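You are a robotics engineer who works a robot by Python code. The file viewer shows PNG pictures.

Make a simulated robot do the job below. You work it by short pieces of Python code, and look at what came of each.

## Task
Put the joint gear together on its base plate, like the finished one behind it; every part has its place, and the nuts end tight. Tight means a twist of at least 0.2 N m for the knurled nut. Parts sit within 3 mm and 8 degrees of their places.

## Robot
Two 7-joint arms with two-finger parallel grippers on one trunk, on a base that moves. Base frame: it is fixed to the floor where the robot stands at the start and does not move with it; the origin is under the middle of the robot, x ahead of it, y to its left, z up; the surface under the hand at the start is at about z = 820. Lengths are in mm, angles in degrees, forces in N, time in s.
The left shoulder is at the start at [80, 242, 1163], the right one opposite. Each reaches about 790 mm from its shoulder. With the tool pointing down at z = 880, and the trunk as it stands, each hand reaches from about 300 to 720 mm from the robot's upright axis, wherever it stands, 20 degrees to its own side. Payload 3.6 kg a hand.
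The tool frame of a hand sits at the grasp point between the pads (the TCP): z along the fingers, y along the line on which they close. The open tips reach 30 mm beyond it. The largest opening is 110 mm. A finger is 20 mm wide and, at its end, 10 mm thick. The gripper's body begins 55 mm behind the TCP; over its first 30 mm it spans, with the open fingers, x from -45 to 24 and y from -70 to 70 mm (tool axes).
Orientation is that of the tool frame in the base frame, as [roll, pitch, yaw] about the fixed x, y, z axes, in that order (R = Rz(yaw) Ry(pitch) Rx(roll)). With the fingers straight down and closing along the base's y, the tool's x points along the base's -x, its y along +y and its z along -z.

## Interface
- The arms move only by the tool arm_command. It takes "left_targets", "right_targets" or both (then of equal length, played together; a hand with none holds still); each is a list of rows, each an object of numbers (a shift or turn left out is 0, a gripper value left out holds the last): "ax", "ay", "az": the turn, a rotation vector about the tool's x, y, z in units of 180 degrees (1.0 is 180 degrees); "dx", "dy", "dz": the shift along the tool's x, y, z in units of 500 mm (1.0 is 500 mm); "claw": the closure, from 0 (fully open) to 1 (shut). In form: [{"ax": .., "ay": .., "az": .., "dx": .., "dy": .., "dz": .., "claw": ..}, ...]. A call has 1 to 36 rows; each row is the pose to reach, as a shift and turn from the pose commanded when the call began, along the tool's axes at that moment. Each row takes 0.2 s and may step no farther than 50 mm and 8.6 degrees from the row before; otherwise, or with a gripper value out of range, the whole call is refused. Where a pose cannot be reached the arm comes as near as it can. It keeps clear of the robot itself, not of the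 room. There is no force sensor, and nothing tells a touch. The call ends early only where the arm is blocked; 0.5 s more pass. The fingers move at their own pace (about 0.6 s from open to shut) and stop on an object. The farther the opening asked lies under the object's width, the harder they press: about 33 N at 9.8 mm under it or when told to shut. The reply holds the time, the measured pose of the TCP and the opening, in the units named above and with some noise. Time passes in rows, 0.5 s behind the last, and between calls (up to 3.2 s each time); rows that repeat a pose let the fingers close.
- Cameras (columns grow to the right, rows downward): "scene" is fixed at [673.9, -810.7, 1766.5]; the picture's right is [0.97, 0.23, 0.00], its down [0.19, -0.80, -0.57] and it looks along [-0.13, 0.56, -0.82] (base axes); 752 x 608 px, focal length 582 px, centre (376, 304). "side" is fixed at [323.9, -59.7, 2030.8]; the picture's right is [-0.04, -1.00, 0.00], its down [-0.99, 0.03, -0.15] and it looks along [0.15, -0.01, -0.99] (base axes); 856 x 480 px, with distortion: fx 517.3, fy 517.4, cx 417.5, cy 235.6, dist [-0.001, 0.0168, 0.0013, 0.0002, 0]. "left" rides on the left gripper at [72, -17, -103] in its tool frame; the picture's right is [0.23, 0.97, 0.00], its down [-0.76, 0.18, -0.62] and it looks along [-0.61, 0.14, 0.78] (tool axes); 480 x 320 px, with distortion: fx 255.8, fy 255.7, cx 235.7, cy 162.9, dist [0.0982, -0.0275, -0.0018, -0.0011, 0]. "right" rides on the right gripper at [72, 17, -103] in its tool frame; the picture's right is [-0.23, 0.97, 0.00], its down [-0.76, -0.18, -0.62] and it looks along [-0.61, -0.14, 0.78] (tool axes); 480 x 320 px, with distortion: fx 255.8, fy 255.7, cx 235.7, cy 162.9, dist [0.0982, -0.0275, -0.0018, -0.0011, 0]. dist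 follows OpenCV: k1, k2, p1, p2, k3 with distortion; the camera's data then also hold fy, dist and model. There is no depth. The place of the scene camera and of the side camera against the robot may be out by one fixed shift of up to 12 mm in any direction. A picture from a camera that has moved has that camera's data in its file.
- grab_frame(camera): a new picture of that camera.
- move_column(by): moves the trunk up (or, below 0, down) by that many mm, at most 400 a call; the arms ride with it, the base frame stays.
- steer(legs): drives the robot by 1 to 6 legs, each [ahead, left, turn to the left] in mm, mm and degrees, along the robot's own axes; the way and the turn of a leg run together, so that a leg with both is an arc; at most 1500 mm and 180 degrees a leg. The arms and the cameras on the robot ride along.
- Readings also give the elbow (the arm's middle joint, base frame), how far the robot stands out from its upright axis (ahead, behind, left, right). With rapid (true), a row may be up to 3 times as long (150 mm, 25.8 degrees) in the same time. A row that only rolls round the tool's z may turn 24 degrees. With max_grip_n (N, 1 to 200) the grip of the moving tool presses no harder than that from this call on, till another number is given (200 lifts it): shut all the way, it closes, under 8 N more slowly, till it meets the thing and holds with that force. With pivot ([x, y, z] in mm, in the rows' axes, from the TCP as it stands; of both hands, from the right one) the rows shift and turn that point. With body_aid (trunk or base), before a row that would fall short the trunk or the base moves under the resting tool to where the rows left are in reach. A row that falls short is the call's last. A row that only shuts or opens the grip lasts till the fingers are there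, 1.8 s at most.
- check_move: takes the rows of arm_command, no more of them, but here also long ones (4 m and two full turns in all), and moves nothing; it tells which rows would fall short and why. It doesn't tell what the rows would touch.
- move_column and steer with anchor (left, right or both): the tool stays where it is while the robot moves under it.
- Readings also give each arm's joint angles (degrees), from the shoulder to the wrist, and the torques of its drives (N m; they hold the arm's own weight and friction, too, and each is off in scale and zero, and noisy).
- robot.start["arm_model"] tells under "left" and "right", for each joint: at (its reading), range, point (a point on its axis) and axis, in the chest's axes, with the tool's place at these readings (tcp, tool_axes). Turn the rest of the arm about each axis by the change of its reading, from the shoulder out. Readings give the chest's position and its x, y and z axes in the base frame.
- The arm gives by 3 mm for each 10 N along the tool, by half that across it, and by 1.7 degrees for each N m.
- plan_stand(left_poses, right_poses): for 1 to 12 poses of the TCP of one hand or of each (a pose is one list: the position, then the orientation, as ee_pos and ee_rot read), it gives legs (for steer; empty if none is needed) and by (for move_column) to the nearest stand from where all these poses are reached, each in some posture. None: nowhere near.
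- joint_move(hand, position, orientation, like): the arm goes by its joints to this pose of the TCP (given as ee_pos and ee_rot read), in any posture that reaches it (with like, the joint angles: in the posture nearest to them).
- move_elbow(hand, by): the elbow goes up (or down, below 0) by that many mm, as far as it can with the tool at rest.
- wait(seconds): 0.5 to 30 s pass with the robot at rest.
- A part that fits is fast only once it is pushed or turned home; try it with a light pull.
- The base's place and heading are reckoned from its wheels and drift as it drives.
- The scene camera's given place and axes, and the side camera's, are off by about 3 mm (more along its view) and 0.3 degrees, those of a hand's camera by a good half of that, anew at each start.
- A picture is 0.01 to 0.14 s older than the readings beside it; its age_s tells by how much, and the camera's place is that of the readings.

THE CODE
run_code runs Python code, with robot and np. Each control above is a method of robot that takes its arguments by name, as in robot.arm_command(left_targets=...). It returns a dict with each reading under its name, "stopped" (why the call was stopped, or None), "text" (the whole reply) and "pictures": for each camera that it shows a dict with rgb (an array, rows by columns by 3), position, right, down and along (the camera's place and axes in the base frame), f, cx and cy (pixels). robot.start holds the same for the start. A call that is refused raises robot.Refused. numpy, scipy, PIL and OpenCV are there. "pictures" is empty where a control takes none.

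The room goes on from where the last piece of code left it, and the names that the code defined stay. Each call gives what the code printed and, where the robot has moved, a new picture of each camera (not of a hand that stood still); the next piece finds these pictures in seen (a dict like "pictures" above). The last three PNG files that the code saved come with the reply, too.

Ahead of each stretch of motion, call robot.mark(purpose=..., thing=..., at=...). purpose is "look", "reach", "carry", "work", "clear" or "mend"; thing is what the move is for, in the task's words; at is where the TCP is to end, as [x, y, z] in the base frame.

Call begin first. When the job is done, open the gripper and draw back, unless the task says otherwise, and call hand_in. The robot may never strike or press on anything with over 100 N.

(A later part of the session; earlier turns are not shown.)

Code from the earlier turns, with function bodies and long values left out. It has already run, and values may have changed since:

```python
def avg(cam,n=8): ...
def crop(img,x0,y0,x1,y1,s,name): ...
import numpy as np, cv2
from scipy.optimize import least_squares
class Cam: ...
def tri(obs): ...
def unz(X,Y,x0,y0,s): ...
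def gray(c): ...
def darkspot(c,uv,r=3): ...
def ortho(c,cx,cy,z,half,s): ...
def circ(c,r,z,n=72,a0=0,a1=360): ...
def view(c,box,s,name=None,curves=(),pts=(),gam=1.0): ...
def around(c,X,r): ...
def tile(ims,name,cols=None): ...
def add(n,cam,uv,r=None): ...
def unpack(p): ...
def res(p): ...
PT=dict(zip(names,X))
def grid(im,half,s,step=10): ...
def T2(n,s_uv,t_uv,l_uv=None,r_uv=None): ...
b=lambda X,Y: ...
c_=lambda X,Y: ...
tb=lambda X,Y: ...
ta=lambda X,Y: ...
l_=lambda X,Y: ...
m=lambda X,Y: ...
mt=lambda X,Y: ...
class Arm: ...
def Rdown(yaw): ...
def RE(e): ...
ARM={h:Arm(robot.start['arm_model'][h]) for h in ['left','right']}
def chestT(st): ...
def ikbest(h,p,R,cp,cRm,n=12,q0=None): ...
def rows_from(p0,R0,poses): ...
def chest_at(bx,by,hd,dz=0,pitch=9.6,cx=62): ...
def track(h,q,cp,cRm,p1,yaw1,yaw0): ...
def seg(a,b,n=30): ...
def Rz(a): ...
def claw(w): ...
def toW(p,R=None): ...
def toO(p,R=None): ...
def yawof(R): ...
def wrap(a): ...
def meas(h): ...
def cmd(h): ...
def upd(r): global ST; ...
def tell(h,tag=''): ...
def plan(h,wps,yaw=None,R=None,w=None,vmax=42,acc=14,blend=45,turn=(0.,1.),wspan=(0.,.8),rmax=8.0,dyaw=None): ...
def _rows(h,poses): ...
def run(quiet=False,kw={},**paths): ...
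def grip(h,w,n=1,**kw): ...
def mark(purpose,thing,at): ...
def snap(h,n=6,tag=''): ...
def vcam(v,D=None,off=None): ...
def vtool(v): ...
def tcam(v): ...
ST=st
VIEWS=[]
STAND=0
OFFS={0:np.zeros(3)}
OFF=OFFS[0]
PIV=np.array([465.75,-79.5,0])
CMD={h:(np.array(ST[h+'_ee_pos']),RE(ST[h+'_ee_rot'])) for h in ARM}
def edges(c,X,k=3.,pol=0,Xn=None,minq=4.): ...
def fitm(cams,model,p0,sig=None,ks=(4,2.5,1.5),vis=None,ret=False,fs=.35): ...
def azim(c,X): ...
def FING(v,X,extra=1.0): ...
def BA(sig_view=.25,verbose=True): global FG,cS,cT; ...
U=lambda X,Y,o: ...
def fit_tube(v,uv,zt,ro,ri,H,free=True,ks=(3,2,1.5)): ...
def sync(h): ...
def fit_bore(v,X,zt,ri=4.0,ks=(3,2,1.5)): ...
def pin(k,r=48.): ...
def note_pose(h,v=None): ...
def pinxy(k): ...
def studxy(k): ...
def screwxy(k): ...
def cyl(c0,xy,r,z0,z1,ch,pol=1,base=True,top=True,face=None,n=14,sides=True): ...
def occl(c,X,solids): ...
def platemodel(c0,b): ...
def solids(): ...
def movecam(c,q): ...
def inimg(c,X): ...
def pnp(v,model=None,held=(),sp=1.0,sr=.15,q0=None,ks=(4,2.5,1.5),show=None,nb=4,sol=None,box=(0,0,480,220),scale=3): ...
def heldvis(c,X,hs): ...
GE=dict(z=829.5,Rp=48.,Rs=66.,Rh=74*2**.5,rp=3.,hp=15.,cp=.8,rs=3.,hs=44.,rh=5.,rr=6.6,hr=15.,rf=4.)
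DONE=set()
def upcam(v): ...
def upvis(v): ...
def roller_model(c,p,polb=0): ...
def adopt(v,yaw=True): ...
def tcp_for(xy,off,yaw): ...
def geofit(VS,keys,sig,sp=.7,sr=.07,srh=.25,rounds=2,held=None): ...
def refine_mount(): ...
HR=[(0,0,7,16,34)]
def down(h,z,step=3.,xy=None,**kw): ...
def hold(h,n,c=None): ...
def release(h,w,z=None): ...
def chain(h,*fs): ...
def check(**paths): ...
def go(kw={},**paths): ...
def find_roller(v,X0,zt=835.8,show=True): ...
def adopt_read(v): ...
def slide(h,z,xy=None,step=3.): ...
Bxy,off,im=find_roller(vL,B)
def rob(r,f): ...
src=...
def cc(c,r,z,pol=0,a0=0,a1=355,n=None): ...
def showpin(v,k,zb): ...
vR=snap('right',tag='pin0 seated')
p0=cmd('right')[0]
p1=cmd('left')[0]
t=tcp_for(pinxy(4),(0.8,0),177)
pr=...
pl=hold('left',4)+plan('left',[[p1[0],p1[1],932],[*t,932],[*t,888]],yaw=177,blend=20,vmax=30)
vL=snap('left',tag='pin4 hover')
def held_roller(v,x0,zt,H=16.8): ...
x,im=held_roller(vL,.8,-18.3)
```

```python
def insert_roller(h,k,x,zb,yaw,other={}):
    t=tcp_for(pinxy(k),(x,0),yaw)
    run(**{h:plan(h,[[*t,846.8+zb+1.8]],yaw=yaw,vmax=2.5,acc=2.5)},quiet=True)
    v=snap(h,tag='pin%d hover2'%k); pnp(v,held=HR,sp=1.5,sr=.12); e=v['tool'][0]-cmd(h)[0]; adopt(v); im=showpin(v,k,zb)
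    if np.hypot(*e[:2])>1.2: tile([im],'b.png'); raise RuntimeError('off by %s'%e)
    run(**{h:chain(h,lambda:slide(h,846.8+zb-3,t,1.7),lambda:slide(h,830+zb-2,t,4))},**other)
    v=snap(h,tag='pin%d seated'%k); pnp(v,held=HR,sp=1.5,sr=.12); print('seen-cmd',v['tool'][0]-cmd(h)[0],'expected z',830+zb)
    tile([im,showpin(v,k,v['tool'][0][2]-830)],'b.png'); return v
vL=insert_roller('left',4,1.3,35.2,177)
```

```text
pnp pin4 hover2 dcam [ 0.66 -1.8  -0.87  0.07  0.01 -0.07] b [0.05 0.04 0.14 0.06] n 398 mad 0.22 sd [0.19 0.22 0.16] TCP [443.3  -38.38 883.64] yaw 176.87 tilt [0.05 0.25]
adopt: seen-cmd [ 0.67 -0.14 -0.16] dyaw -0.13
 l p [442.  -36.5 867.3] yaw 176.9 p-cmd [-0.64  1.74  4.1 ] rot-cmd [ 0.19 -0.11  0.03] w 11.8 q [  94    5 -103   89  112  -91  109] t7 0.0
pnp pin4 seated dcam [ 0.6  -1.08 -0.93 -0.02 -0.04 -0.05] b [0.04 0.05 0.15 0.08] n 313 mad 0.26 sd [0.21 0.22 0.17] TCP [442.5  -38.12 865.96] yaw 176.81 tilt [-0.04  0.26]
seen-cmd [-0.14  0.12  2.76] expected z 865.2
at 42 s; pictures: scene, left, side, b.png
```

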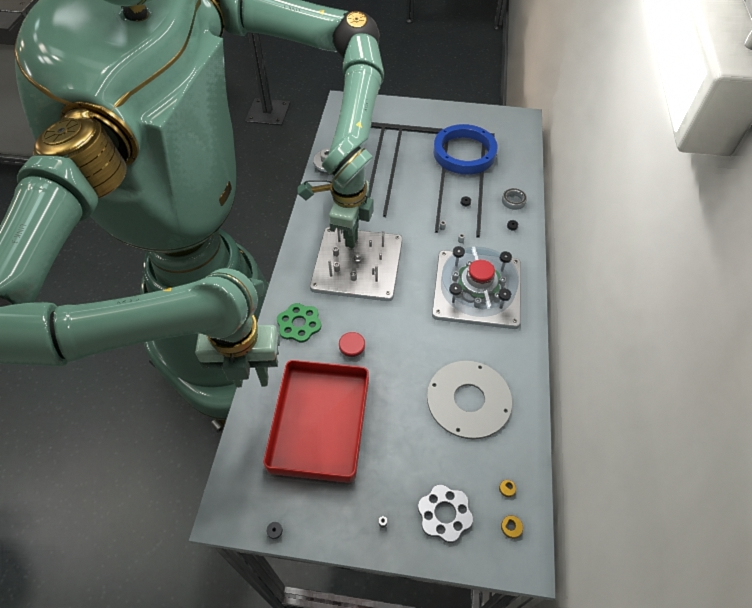

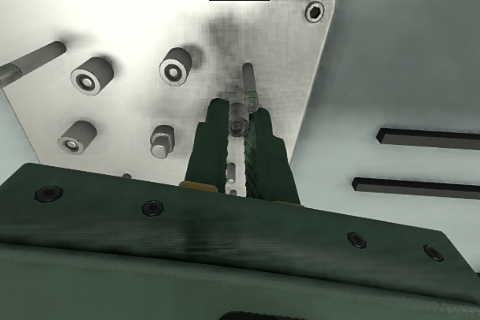

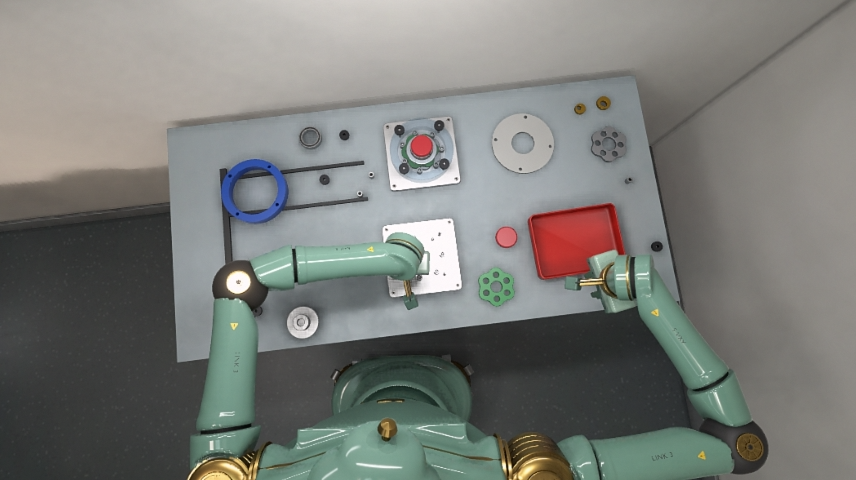

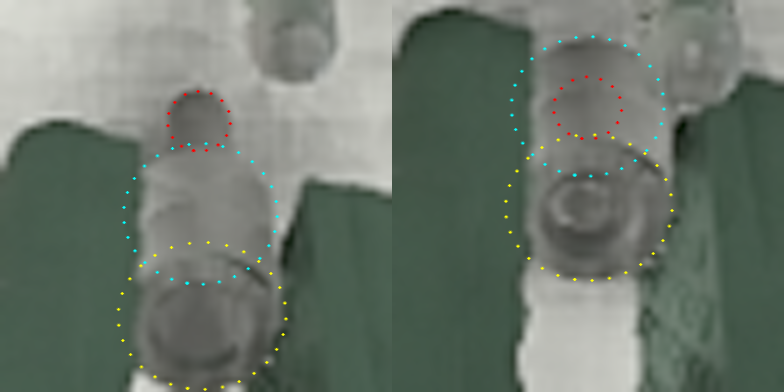

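```python
DONE.add(4)
p0=cmd('left')[0]
mark('clear','roller',[560,175,955])
go(left=chain('left',lambda:release('left',22,865.7),lambda:plan('left',[[p0[0],p0[1],955],[560,175,955]],yaw=167,w=26,wspan=(.3,.7),blend=35,turn=(.25,.9))))
def drive(dx,dy,dth):
    """dx,dy in the reading frame's axes"""
    global STAND,OFF
    x,y,hd=ST['robot x, y, heading']; before={h:(np.array(ST[h+'_ee_pos']),RE(ST[h+'_ee_rot'])) for h in ARM}
    f=np.sinc(np.radians(dth/2)/np.pi); a=Rz(-hd-dth/2)@[dx,dy,0]/f
    r=robot.steer(legs=[[float(a[0]),float(a[1]),float(dth)]]); upd(r)
    x2,y2,hd2=r['robot x, y, heading']; Q=Rz(hd2-hd)
    for h in ARM:
        p,R=CMD[h]; CMD[h]=(Q@(p-[x,y,0])+[x2,y2,0],Q@R)
    STAND+=1; OFFS[STAND]=OFF.copy(); OFF=OFFS[STAND]
    print('base',r['robot x, y, heading'],'chest',r['chest position']); [tell(h) for h in ARM]
mark('reach','last rollers, cams and discs',[633,-579,955])
drive(137,-279,18)
vL=snap('left',tag='after drive'); vR=snap('right',tag='after drive')
```

```text
l p [560.8 176.8 955.7] yaw 166.9 p-cmd [0.8 1.8 0.7] rot-cmd [ 0.03 -0.31 -0.1 ] w 26.5 q [ 100   32  -94   84  123 -105   72] t7 0.15
base [136.0, -273.7, 18.6] chest [193.0, -253.1, 1167.2]
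 l p [610.5  72.6 956.9] yaw -174.5 p-cmd [-0.83 -1.33  1.9 ] rot-cmd [ 0.32 -0.17 -0.3 ] w 26.5 q [ 100   32  -94   84  123 -105   72] t7 0.08
 r p [ 638.  -564.5  954.5] yaw 123.4 p-cmd [-5.22 -1.74 -0.5 ] rot-cmd [ 0.14 -0.39 -0.4 ] w 29.5 q [ 109   88 -103  118 -125  105 -108] t7 -0.14
at 47 s; pictures: scene, right, left, side
```

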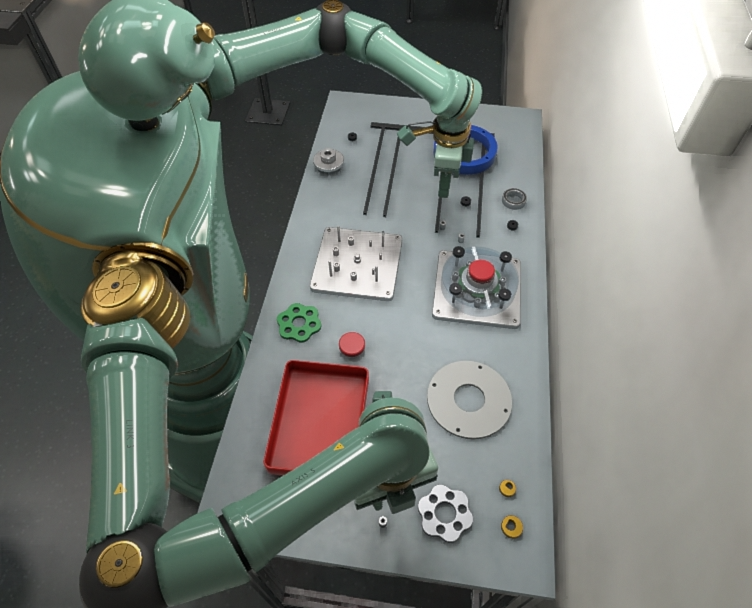

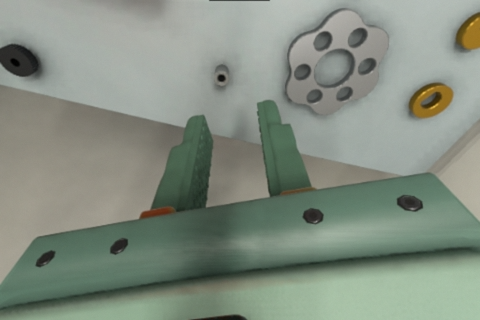

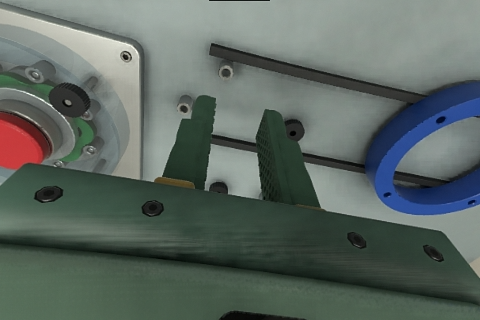

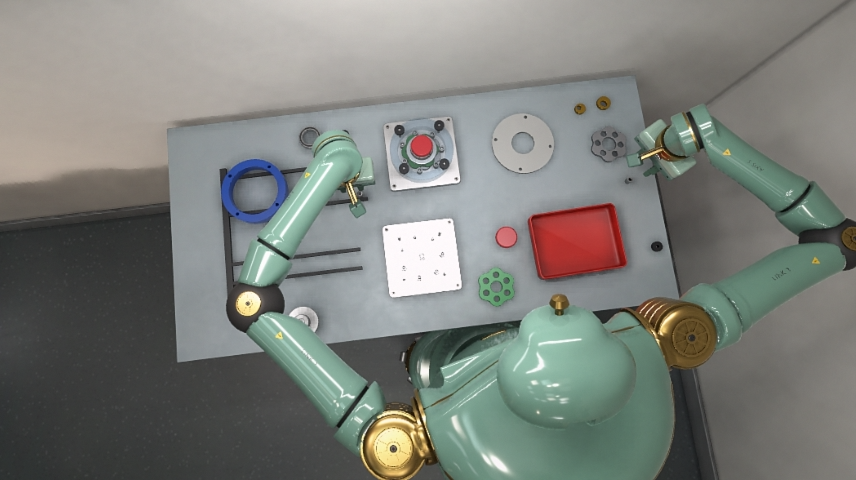

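```python
cl,cr=vcam(vL),vcam(vR)
L={'rolC':(226,72,4),'rolD':(184,107.5,3),'nutB':(294,131.5,2.5),'mnl':(126.5,56.5,3),'b3':(442,119,4),'b2':(388,195.5,2.5)}
Rr={'rolE':(221.7,78.5,2.5),'nutD':(16,61.5,3)}
A=[];Bw=[]
for c,v,D in [(cl,vL,L),(cr,vR,Rr)]:
    for n,(x,y,r) in D.items():
        uv=darkspot(c,(x,y),r); X=c.onz(uv,PT[n][2]+.5); print(n,uv,X[:2]-PT[n][:2]); A.append(X); Bw.append(PT[n])
def fit_off(A,Bw):
    A=np.array(A);Bw=np.array(Bw); Ao=np.array([toO(a) for a in A])
    f=lambda o:(((Ao-PIV)@Rz(o[2]).T+PIV+[o[0],o[1],0])-Bw)[:,:2].ravel()
    s=least_squares(f,OFF.copy(),loss='soft_l1'); print('offset',s.x,'res',s.fun.round(1)); return s.x
OFF[:]=fit_off(A,Bw)
cl,cr=vcam(vL),vcam(vR)
view(cl,(0,20,330,200),4,'a.png',pts=[PT[n] for n in L]); view(cr,(270,0,480,130),6,'b.png',gam=.7)
```

```text
rolC [225.58  72.12] [-2.96  4.51]
rolD [183.35 108.27] [-2.7   4.79]
nutB [292.9  132.85] [-2.92  5.58]
mnl [125.09  56.84] [-2.17  4.54]
b3 [440.81 119.25] [-3.18  4.48]
b2 [387.09 193.93] [-2.92  4.94]
rolE [221.26  77.72] [-1.56  3.68]
nutD [14.93 62.14] [-1.15  3.99]
offset [ 2.39 -4.24 -0.12] res [-0.3 -0.  -0.1  0.1 -0.   0.9  0.4 -0.1 -0.1 -0.   0.2  0.2 -0.2 -0.9  0.1 -0.3]
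a.png origin 0 20 scale 4
b.png origin 270 0 scale 6
at 47 s; pictures: a.png, b.png
```

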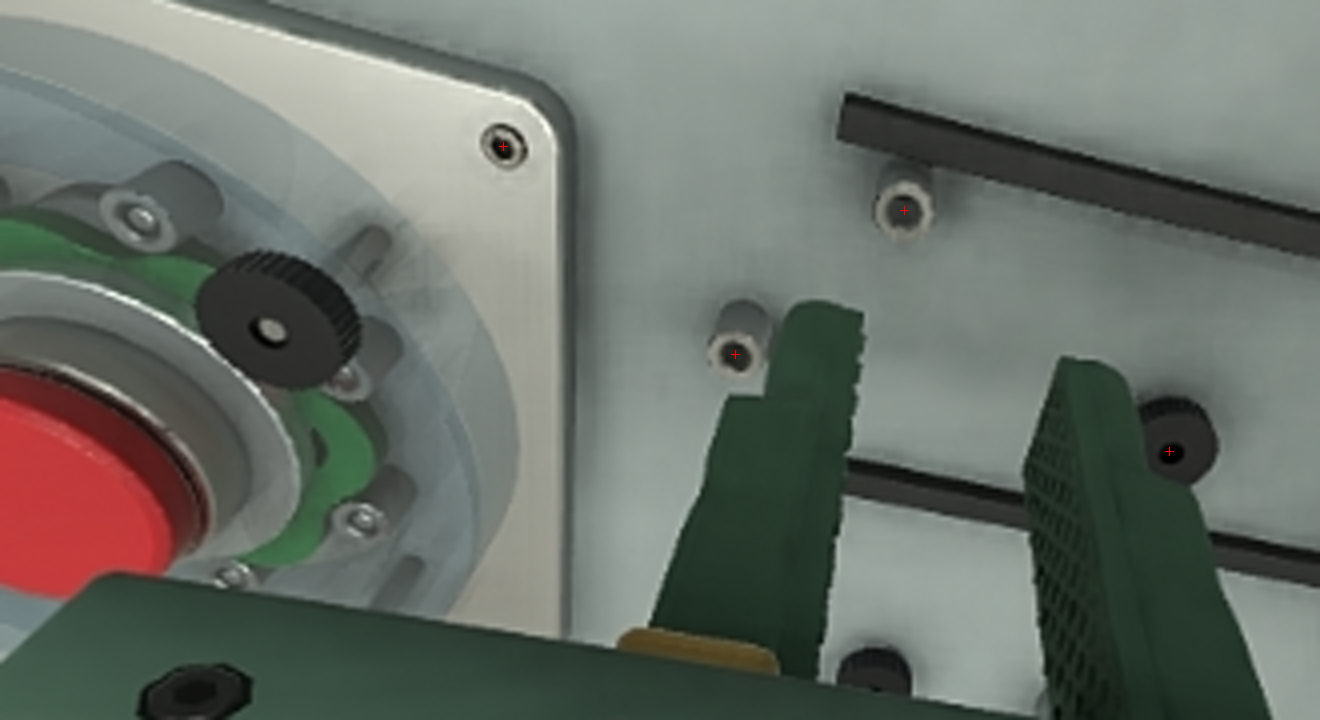

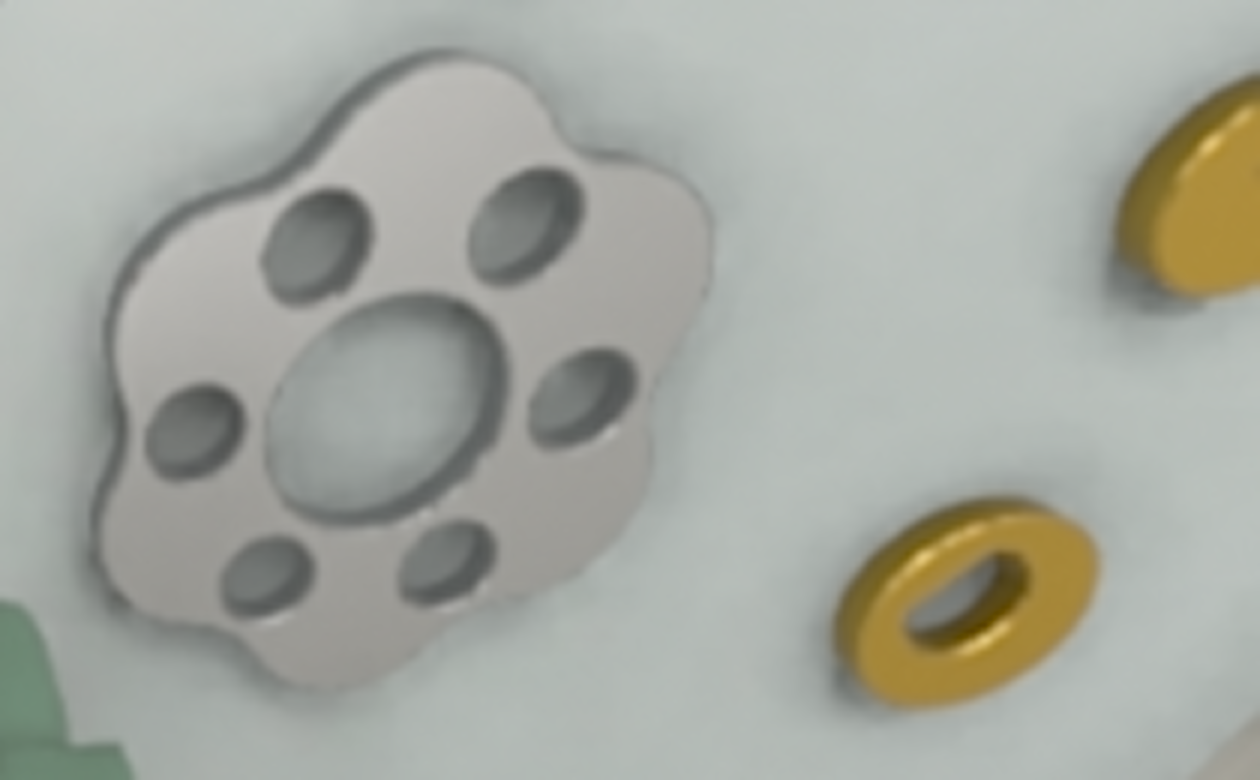

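```python
u=lambda X,Y:unz(X,Y,0,20,4)
for z in (825,827):
    a_,b_,n_=cl.onz(u(836,138),z),cl.onz(u(1300,252),z),cl.onz(u(843,103),z); d=(b_-a_)/np.linalg.norm(b_-a_)
    print(z,a_,b_,n_,cl.onz(u(846,93),819),'gap from roller axis',np.cross(PT['rolC']-a_,d)[2],np.degrees(np.arctan2(d[1],d[0])))
adopt_read(vL); adopt_read(vR)
Cx=PT['rolC'][:2]; E=PT['rolE'][:2]
mark('reach','rollers (one for each hand)',[*E,853])
go(left=plan('left',[[Cx[0]+3,Cx[1],915],[Cx[0]+3,Cx[1],885]],yaw=185,w=26,vmax=25),right=plan('right',[[*E,915],[*E,885]],yaw=123.6,vmax=25))
vL=snap('left',tag='rolC hover'); vR=snap('right',tag='rolE hover')
Cxy,o1,i1=find_roller(vL,Cx); Exy,o2,i2=find_roller(vR,E); tile([i1,i2],'b.png'); cl=vcam(vL)
view(cl,(150,30,330,150),6,'a.png',gam=.7)
```

```text
825 [613.68  45.11 825.  ] [604.48 152.94 825.  ] [606.55  44.82 825.  ] [606.1   44.93 819.  ] gap from roller axis 7.8244365371283 94.87626495680401
827 [613.07  45.11 827.  ] [603.95 152.01 827.  ] [605.99  44.82 827.  ] [606.1   44.93 819.  ] gap from roller axis 8.433635221826226 94.876264956804
 l p [625.5   62.43 885.4 ] yaw -175.3 p-cmd [ 2.46 -0.1   0.4 ] rot-cmd [ 0.2   0.02 -0.32] w 26.5 q [ 92  29 -94  78 114 -98  66] t7 0.13
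 r p [ 631.75 -576.29  886.9 ] yaw 123.2 p-cmd [0.29 0.11 1.9 ] rot-cmd [ 0.03 -0.22 -0.42] w 29.5 q [ 100   88 -108  117 -124   89 -102] t7 -0.07
rolC hover roller [621.37  60.37   3.94] score 46 in tool (z up) [  2.7    1.92 -49.28]
rolE hover roller [ 630.93 -578.66    3.31] score 55 in tool (z up) [ -1.49   1.27 -50.72]
a.png origin 150 30 scale 6
at 49 s; pictures: scene, right, left, side, b.png, a.png
```

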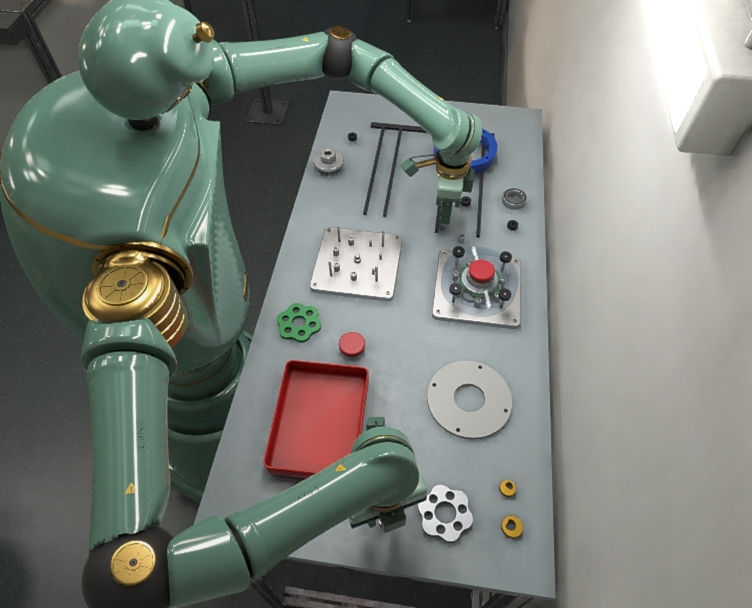

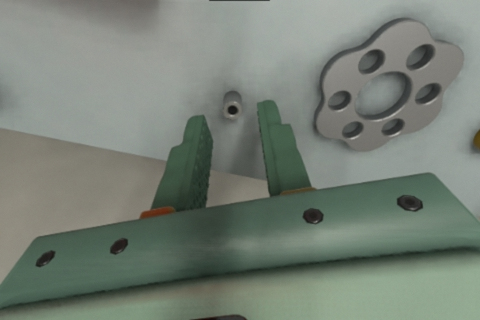

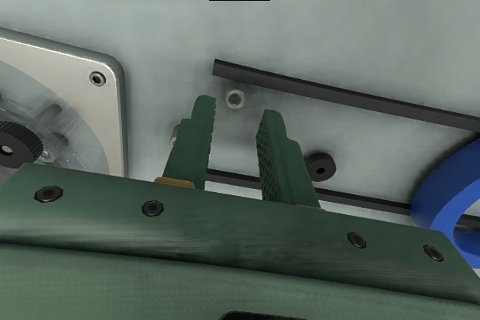

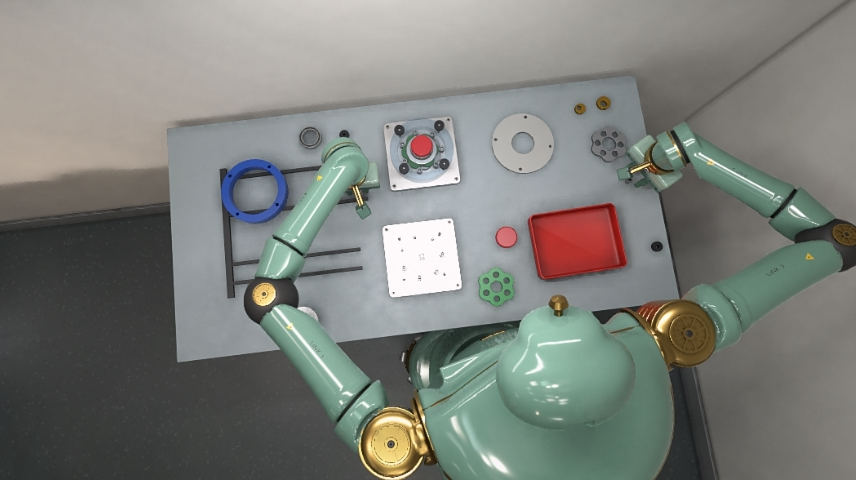

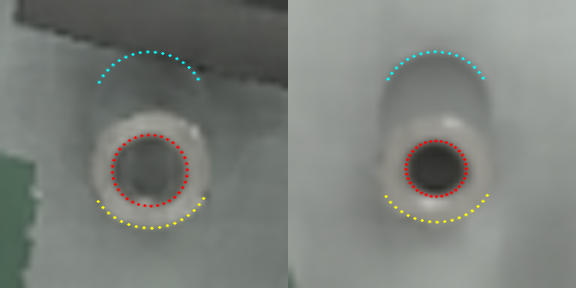

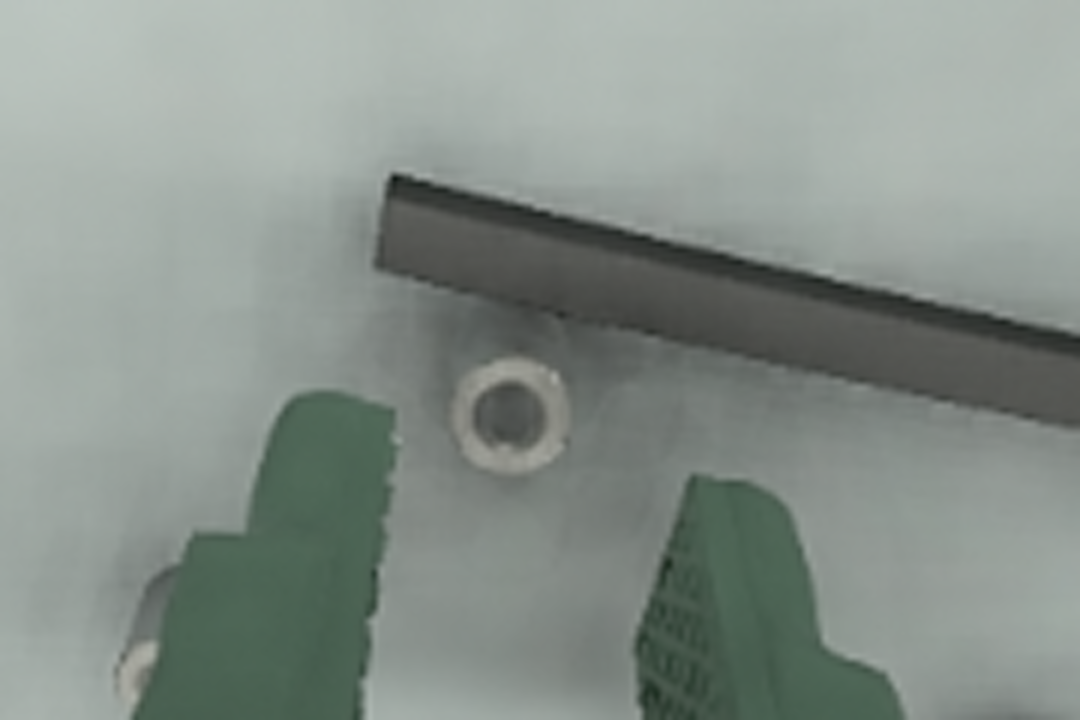

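```python
adopt_read(vL); adopt_read(vR)
tl=tcp_for(Cxy,(3.5,0),185)
run(left=plan('left',[[*tl,870],[*tl,855]],yaw=185,vmax=14,acc=8),right=plan('right',[[*Exy,870],[*Exy,853]],yaw=123.6,vmax=14,acc=8))
vL=snap('left',tag='rolC low'); vR=snap('right',tag='rolE low')
_,o1,i1=find_roller(vL,Cxy); _,o2,i2=find_roller(vR,Exy); tile([i1,i2],'b.png')
zs={h:[cmd(h)[0][2],meas(h)[0][2]-.7,vtool(v)[0][2]-.7] for h,v in [('left',vL),('right',vR)]}
assert abs(o1[1])<3 and abs(o2[1])<3
run(left=hold('left',1,1.0),right=hold('right',1,1.0))
for h in zs: zs[h].append(meas(h)[0][2]-.7)
print(zs)
zbR=np.mean(zs['right'])-819; zbL=np.mean(zs['left'])-819
p1=cmd('right')[0]; t=tcp_for(pinxy(1),(0,0),123.6)
mark('carry','roller',[*t,864])
go(right=plan('right',[[p1[0],p1[1],940],[*t,940],[*t,888]],yaw=123.6,blend=30))
vR=snap('right',tag='pin1 hover'); c=pnp(vR,held=HR,sp=2,sr=.15,ks=(7,4,2,1.5),show='a.png',box=(0,0,480,200),scale=3); adopt(vR)
xR,im=held_roller(vR,o2[0],16.8-zbR); tile([i1,i2,im],'b.png'); print(zbR,zbL)
```

```text
l p [625.1   60.43 856.3 ] yaw -175.2 p-cmd [ 0.24 -0.25  1.3 ] rot-cmd [ 0.31 -0.07 -0.22] w 26.5 q [ 88  28 -94  76 111 -95  65] t7 0.1
 r p [ 631.34 -576.99  854.2 ] yaw 123.2 p-cmd [0.41 1.67 1.2 ] rot-cmd [ 0.03 -0.22 -0.42] w 29.5 q [  96   86 -110  114 -124   82  -98] t7 -0.1
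rolC low roller [621.03  61.5    3.8 ] score 41 in tool (z up) [  3.32  -0.79 -19.21]
rolE low roller [ 631.95 -579.33    3.39] score 46 in tool (z up) [ -1.13   1.42 -18.67]
 l p [624.6   60.03 856.8 ] yaw -175.2 p-cmd [-0.26 -0.65  1.8 ] rot-cmd [ 0.3   0.03 -0.22] w 11.6 q [ 88  28 -94  76 111 -95  65] t7 0.0
 r p [ 630.05 -575.68  854.1 ] yaw 123.8 p-cmd [-0.88  2.98  1.1 ] rot-cmd [ 0.08 -0.31  0.18] w 11.8 q [  96   86 -110  114 -124   82  -99] t7 -0.08
{'left': [np.float64(854.9999999999998), np.float64(855.5999999999998), np.float64(854.3054738829173), np.float64(856.0999999999998)], 'right': [np.float64(852.9999999999998), np.float64(853.4999999999999), np.float64(853.7719599507832), np.float64(853.3999999999999)]}
 r p [ 506.85 -103.22  886.9 ] yaw 123.7 p-cmd [ 1.18  2.93 -1.1 ] rot-cmd [ 0.17 -0.25  0.08] w 11.7 q [  94    5  -99   97 -128   98  -42] t7 -0.1
pnp pin1 hover dcam [ 0.22 -0.18 -0.66 -0.09 -0.05  0.13] b [-0.   -0.01 -0.03 -0.01] n 251 mad 0.24 sd [0.36 0.32 0.25] TCP [ 507.16 -104.76  886.09] yaw 123.86 tilt [ 0.41 -0.03]
a.png origin 0 0 scale 3
adopt: seen-cmd [ 1.49  1.39 -1.91] dyaw 0.26
held [-0.91  0.  ] 20 0.44
34.41798998769559 36.251368470729176
at 55 s; pictures: scene, right, left, side, a.png, b.png
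```

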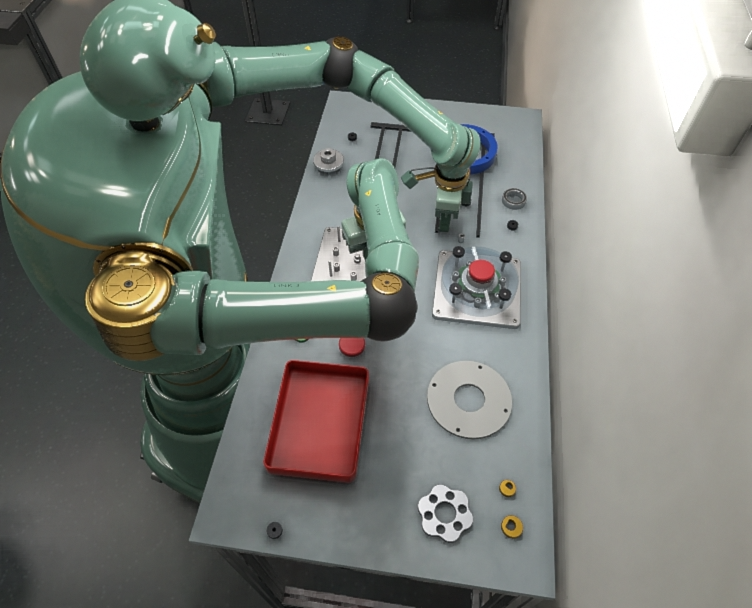

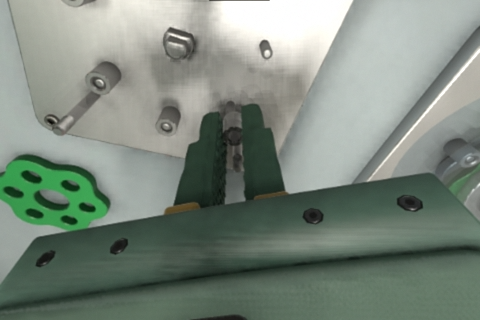

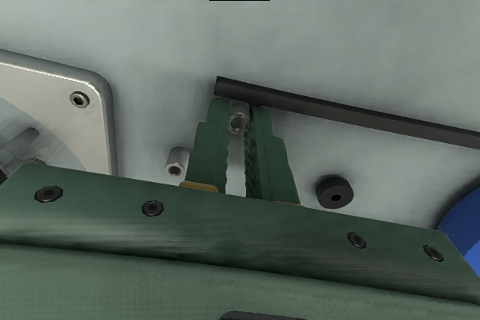

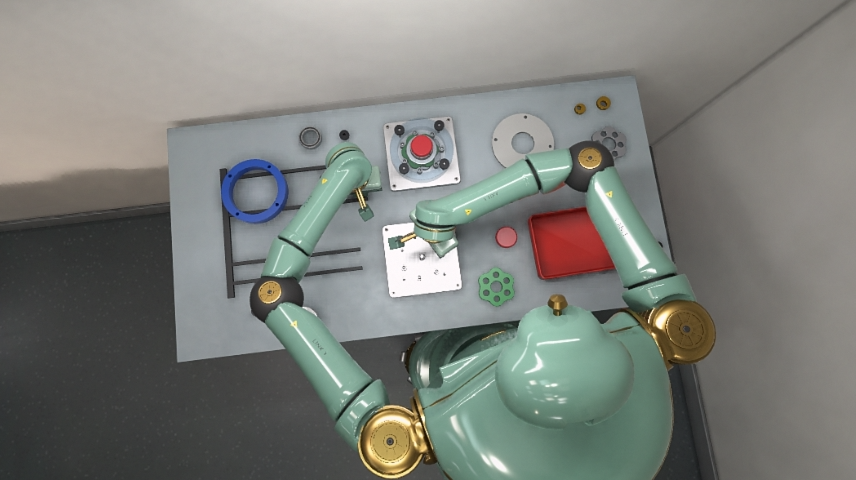

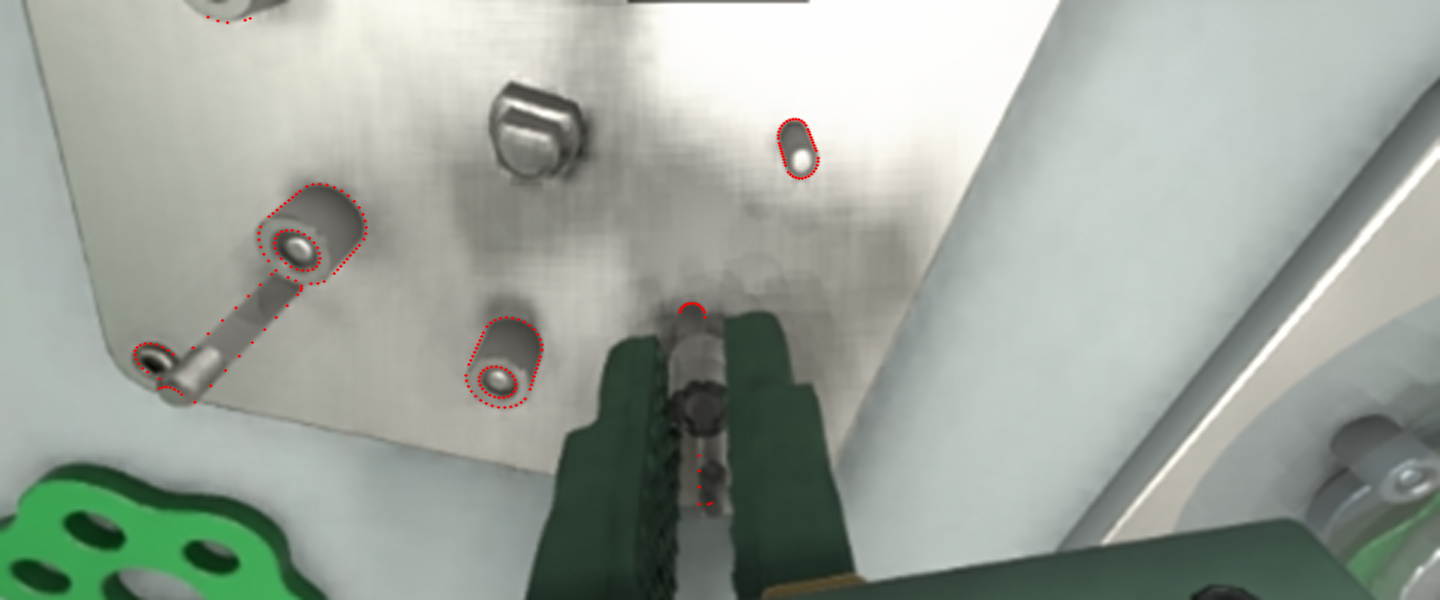

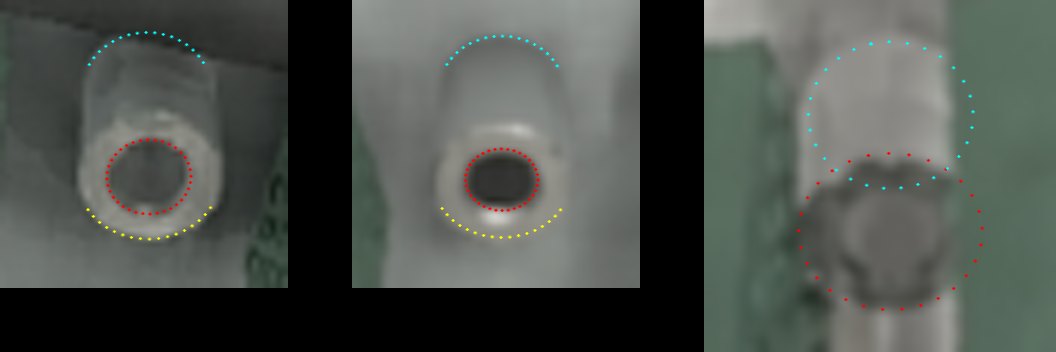

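```python
vR=insert_roller('right',1,-0.6,34.4,123.6)
```

```text
pnp pin1 hover2 dcam [ 0.56 -0.46 -1.   -0.08 -0.06  0.04] b [ 0.   -0.02 -0.02 -0.01] n 250 mad 0.21 sd [0.3  0.26 0.22] TCP [ 505.37 -106.1   883.74] yaw 123.35 tilt [ 0.35 -0.04]
adopt: seen-cmd [ 0.03 -0.45  0.74] dyaw -0.25
 r p [ 505.35 -104.82  866.9 ] yaw 123.3 p-cmd [0.01 0.83 4.5 ] rot-cmd [ 0.22 -0.33 -0.08] w 11.7 q [  91    5 -100   97 -129   96  -40] t7 -0.07
pnp pin1 seated dcam [-0.47 -0.78 -2.08 -0.12  0.01  0.06] b [-0.01  0.02  0.05 -0.03] n 244 mad 0.30 sd [0.27 0.23 0.19] TCP [ 505.01 -105.83  864.71] yaw 123.38 tilt [0.48 0.06]
seen-cmd [-0.33 -0.18  2.31] expected z 864.4
at 58 s; pictures: scene, right, side, b.png
```

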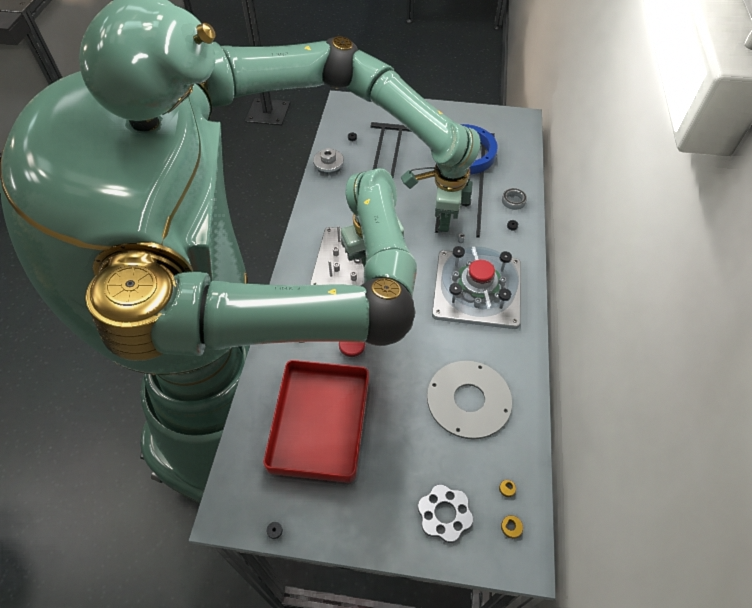

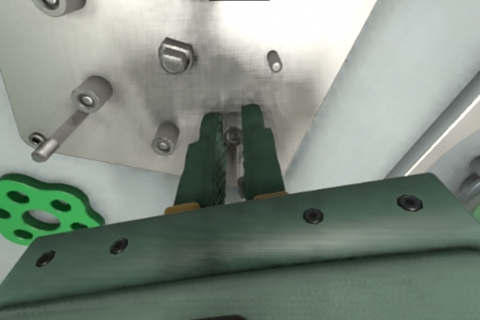

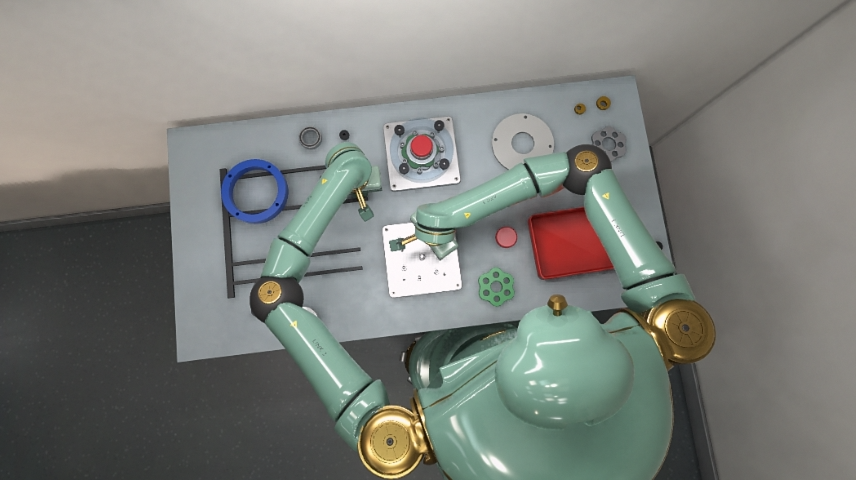

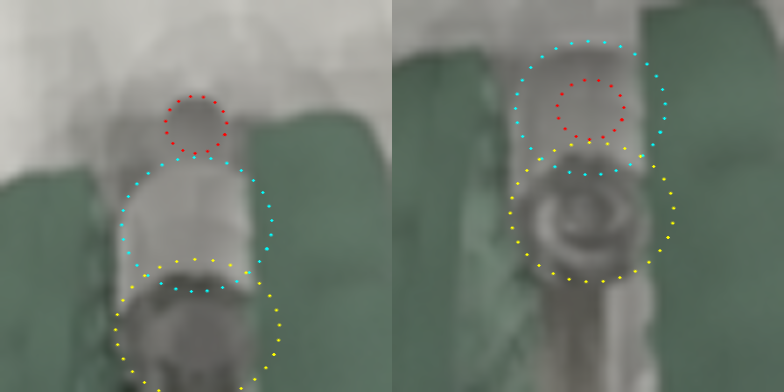

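```python
DONE.add(1)
K1=np.array([829.5,-540.5]); p0=cmd('right')[0]; p1=cmd('left')[0]
t=tcp_for(pinxy(3),(3.3,0),192.5)
pr=chain('right',lambda:release('right',22,864.5),lambda:plan('right',[[p0[0],p0[1],950],[K1[0]-10,K1[1]+10,940],[*K1,885]],yaw=160,w=48,wspan=(.2,.7),blend=40,turn=(.15,.9)))
pl=hold('left',6)+plan('left',[[p1[0],p1[1],934],[*t,934],[*t,889]],yaw=192.5,blend=22,vmax=32)
mark('carry','roller (left hand), while the right goes for the large cam',[*t,866])
go(right=pr,left=pl)
vL=snap('left',tag='pin3 hover'); vR=snap('right',tag='cam1 hover')
c=pnp(vL,held=[(3.3,0,7,18,37)],sp=2,sr=.15,ks=(7,4,2,1.5),show='a.png',box=(0,0,480,220),scale=3); adopt(vL)
xL,im=held_roller(vL,3.3,16.8-zbL); tile([im],'b.png')
view(vcam(vR),(170,40,400,150),6,'c.png')
```

```text
r p [ 828.42 -541.    887.4 ] yaw 160.1 p-cmd [-1.08 -0.5   2.4 ] rot-cmd [ 0.06 -0.13  0.08] w 47.6 q [  99   52 -108   59 -106   88 -162] t7 -0.07
 l p [486.9  -33.08 888.6 ] yaw -167.7 p-cmd [ 0.83  0.86 -0.4 ] rot-cmd [ 0.31 -0.03 -0.22] w 11.6 q [  96   35 -102  118  109  -94  107] t7 0.08
pnp pin3 hover dcam [ 0.56 -1.22 -0.76  0.03 -0.1   0.24] b [0.02 0.02 0.09 0.04] n 287 mad 0.27 sd [0.28 0.3  0.23] TCP [486.35 -34.36 886.84] yaw -167.30 tilt [0.06 0.28]
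a.png origin 0 0 scale 3
adopt: seen-cmd [ 0.28 -0.43 -2.16] dyaw 0.20
held [3.08 0.  ] 19 0.42
c.png origin 170 40 scale 6
at 63 s; pictures: scene, right, left, side, a.png, b.png, c.png
```

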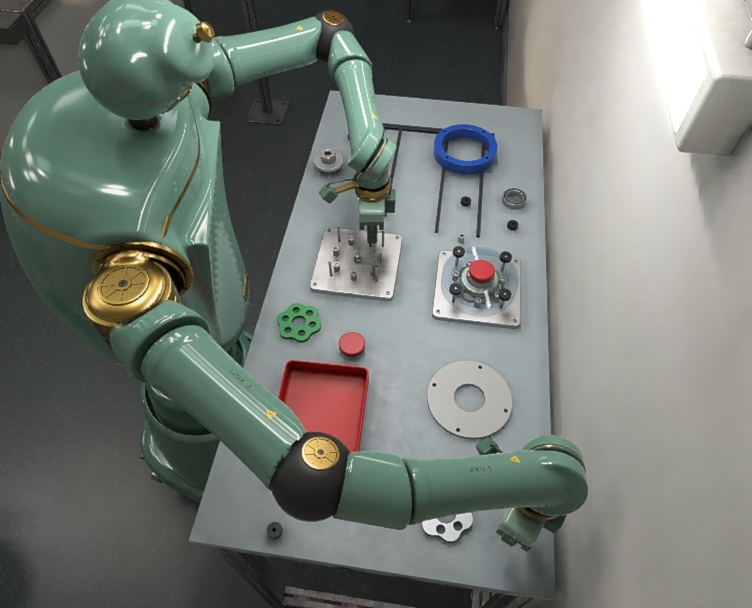

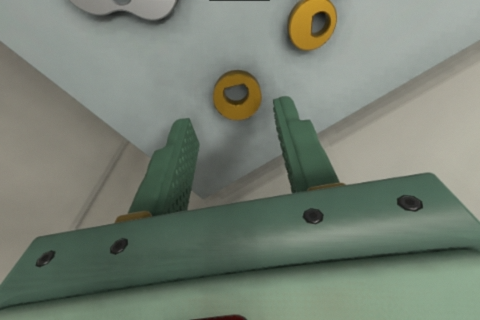

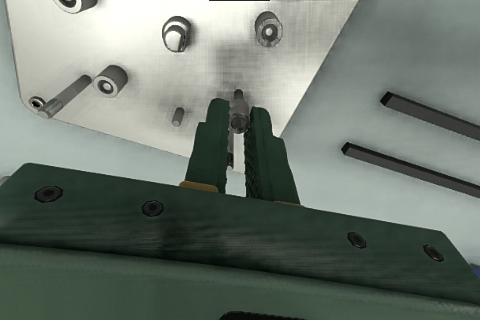

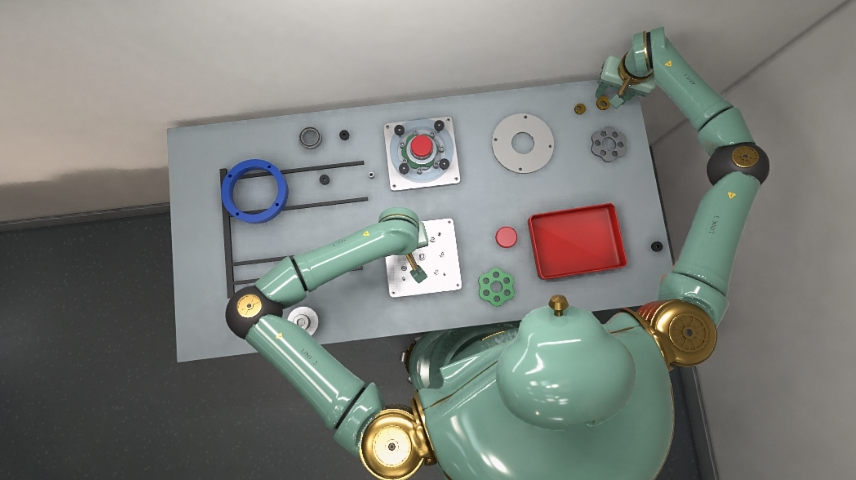

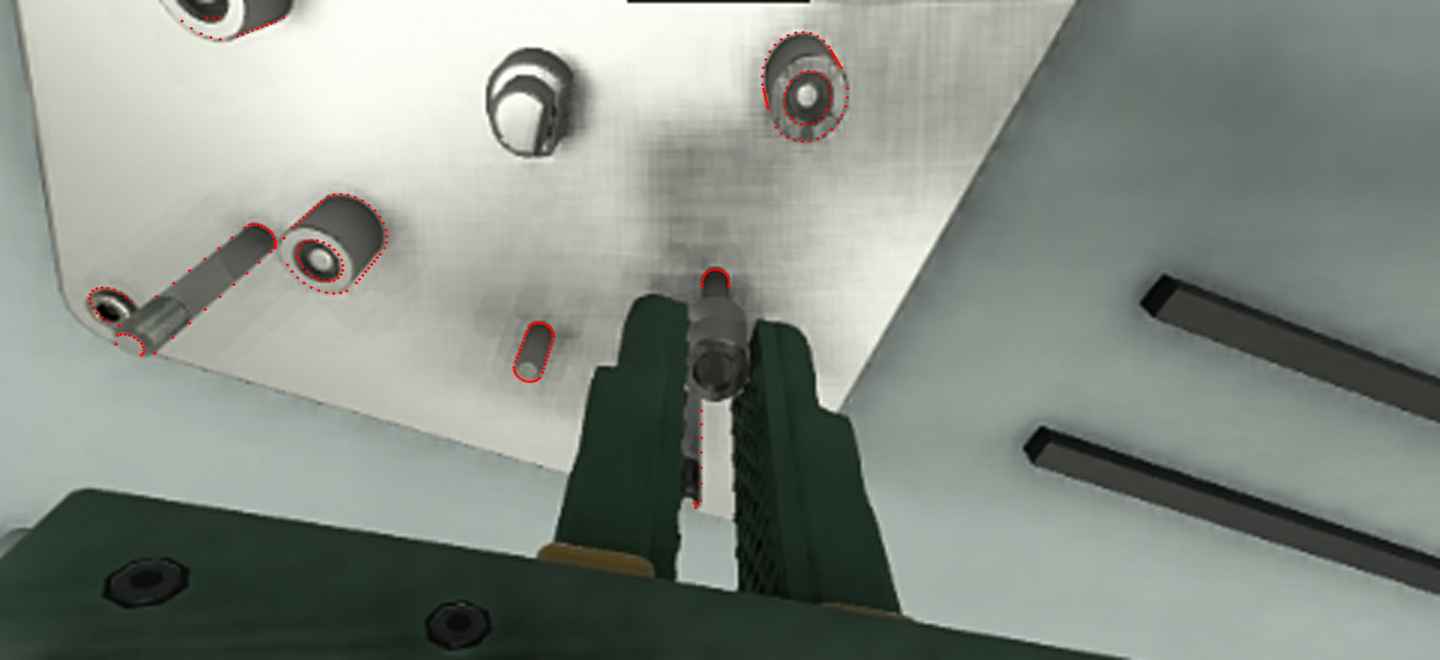

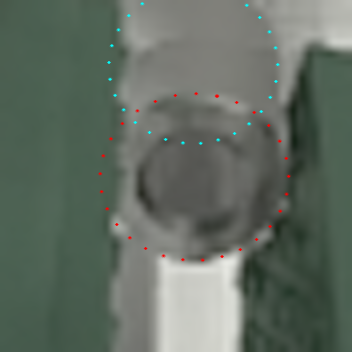

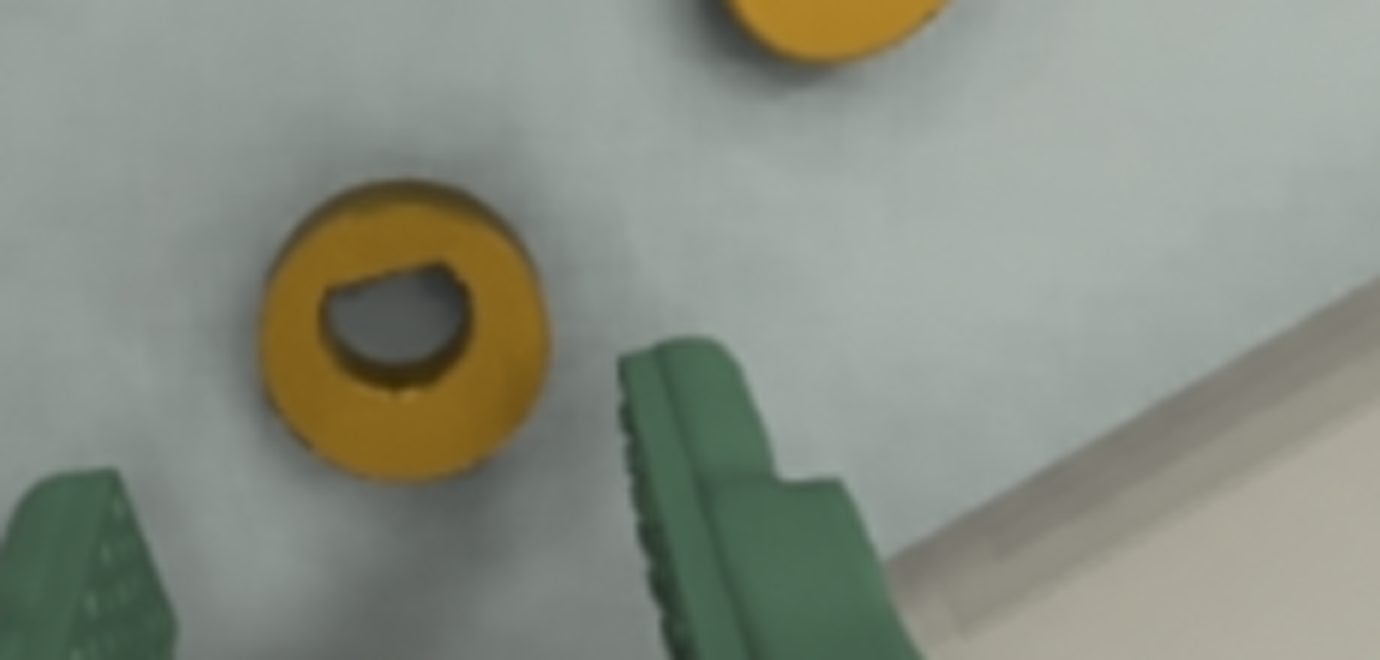

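```python
vCam1=vR; vShaft=[v for v in VIEWS if v['tag'] in ('pin6 hover','pin6 seated','pin0 hover2','pin4 hover','pin1 hover2','pin3 hover')]
vL=insert_roller('left',3,3.1,36.25,192.5)
```

```text
pnp pin3 hover2 dcam [ 1.05 -1.86 -0.75 -0.02 -0.1   0.31] b [0.02 0.03 0.1  0.04] n 288 mad 0.27 sd [0.24 0.27 0.21] TCP [485.48 -33.65 886.21] yaw -167.37 tilt [0.06 0.19]
adopt: seen-cmd [-0.38  0.33  1.36] dyaw 0.13
 l p [486.4  -32.68 867.9 ] yaw -167.7 p-cmd [0.53 1.3  3.65] rot-cmd [ 0.34 -0.13 -0.35] w 11.6 q [  93   34 -103  116  105  -93  106] t7 0.06
pnp pin3 seated dcam [ 0.18 -1.38 -0.68 -0.06 -0.12  0.35] b [0.01 0.05 0.14 0.04] n 275 mad 0.30 sd [0.2  0.24 0.18] TCP [485.77 -34.49 866.61] yaw -167.33 tilt [0.11 0.15]
seen-cmd [-0.1  -0.51  2.36] expected z 866.25
at 65 s; pictures: scene, left, side, b.png
```

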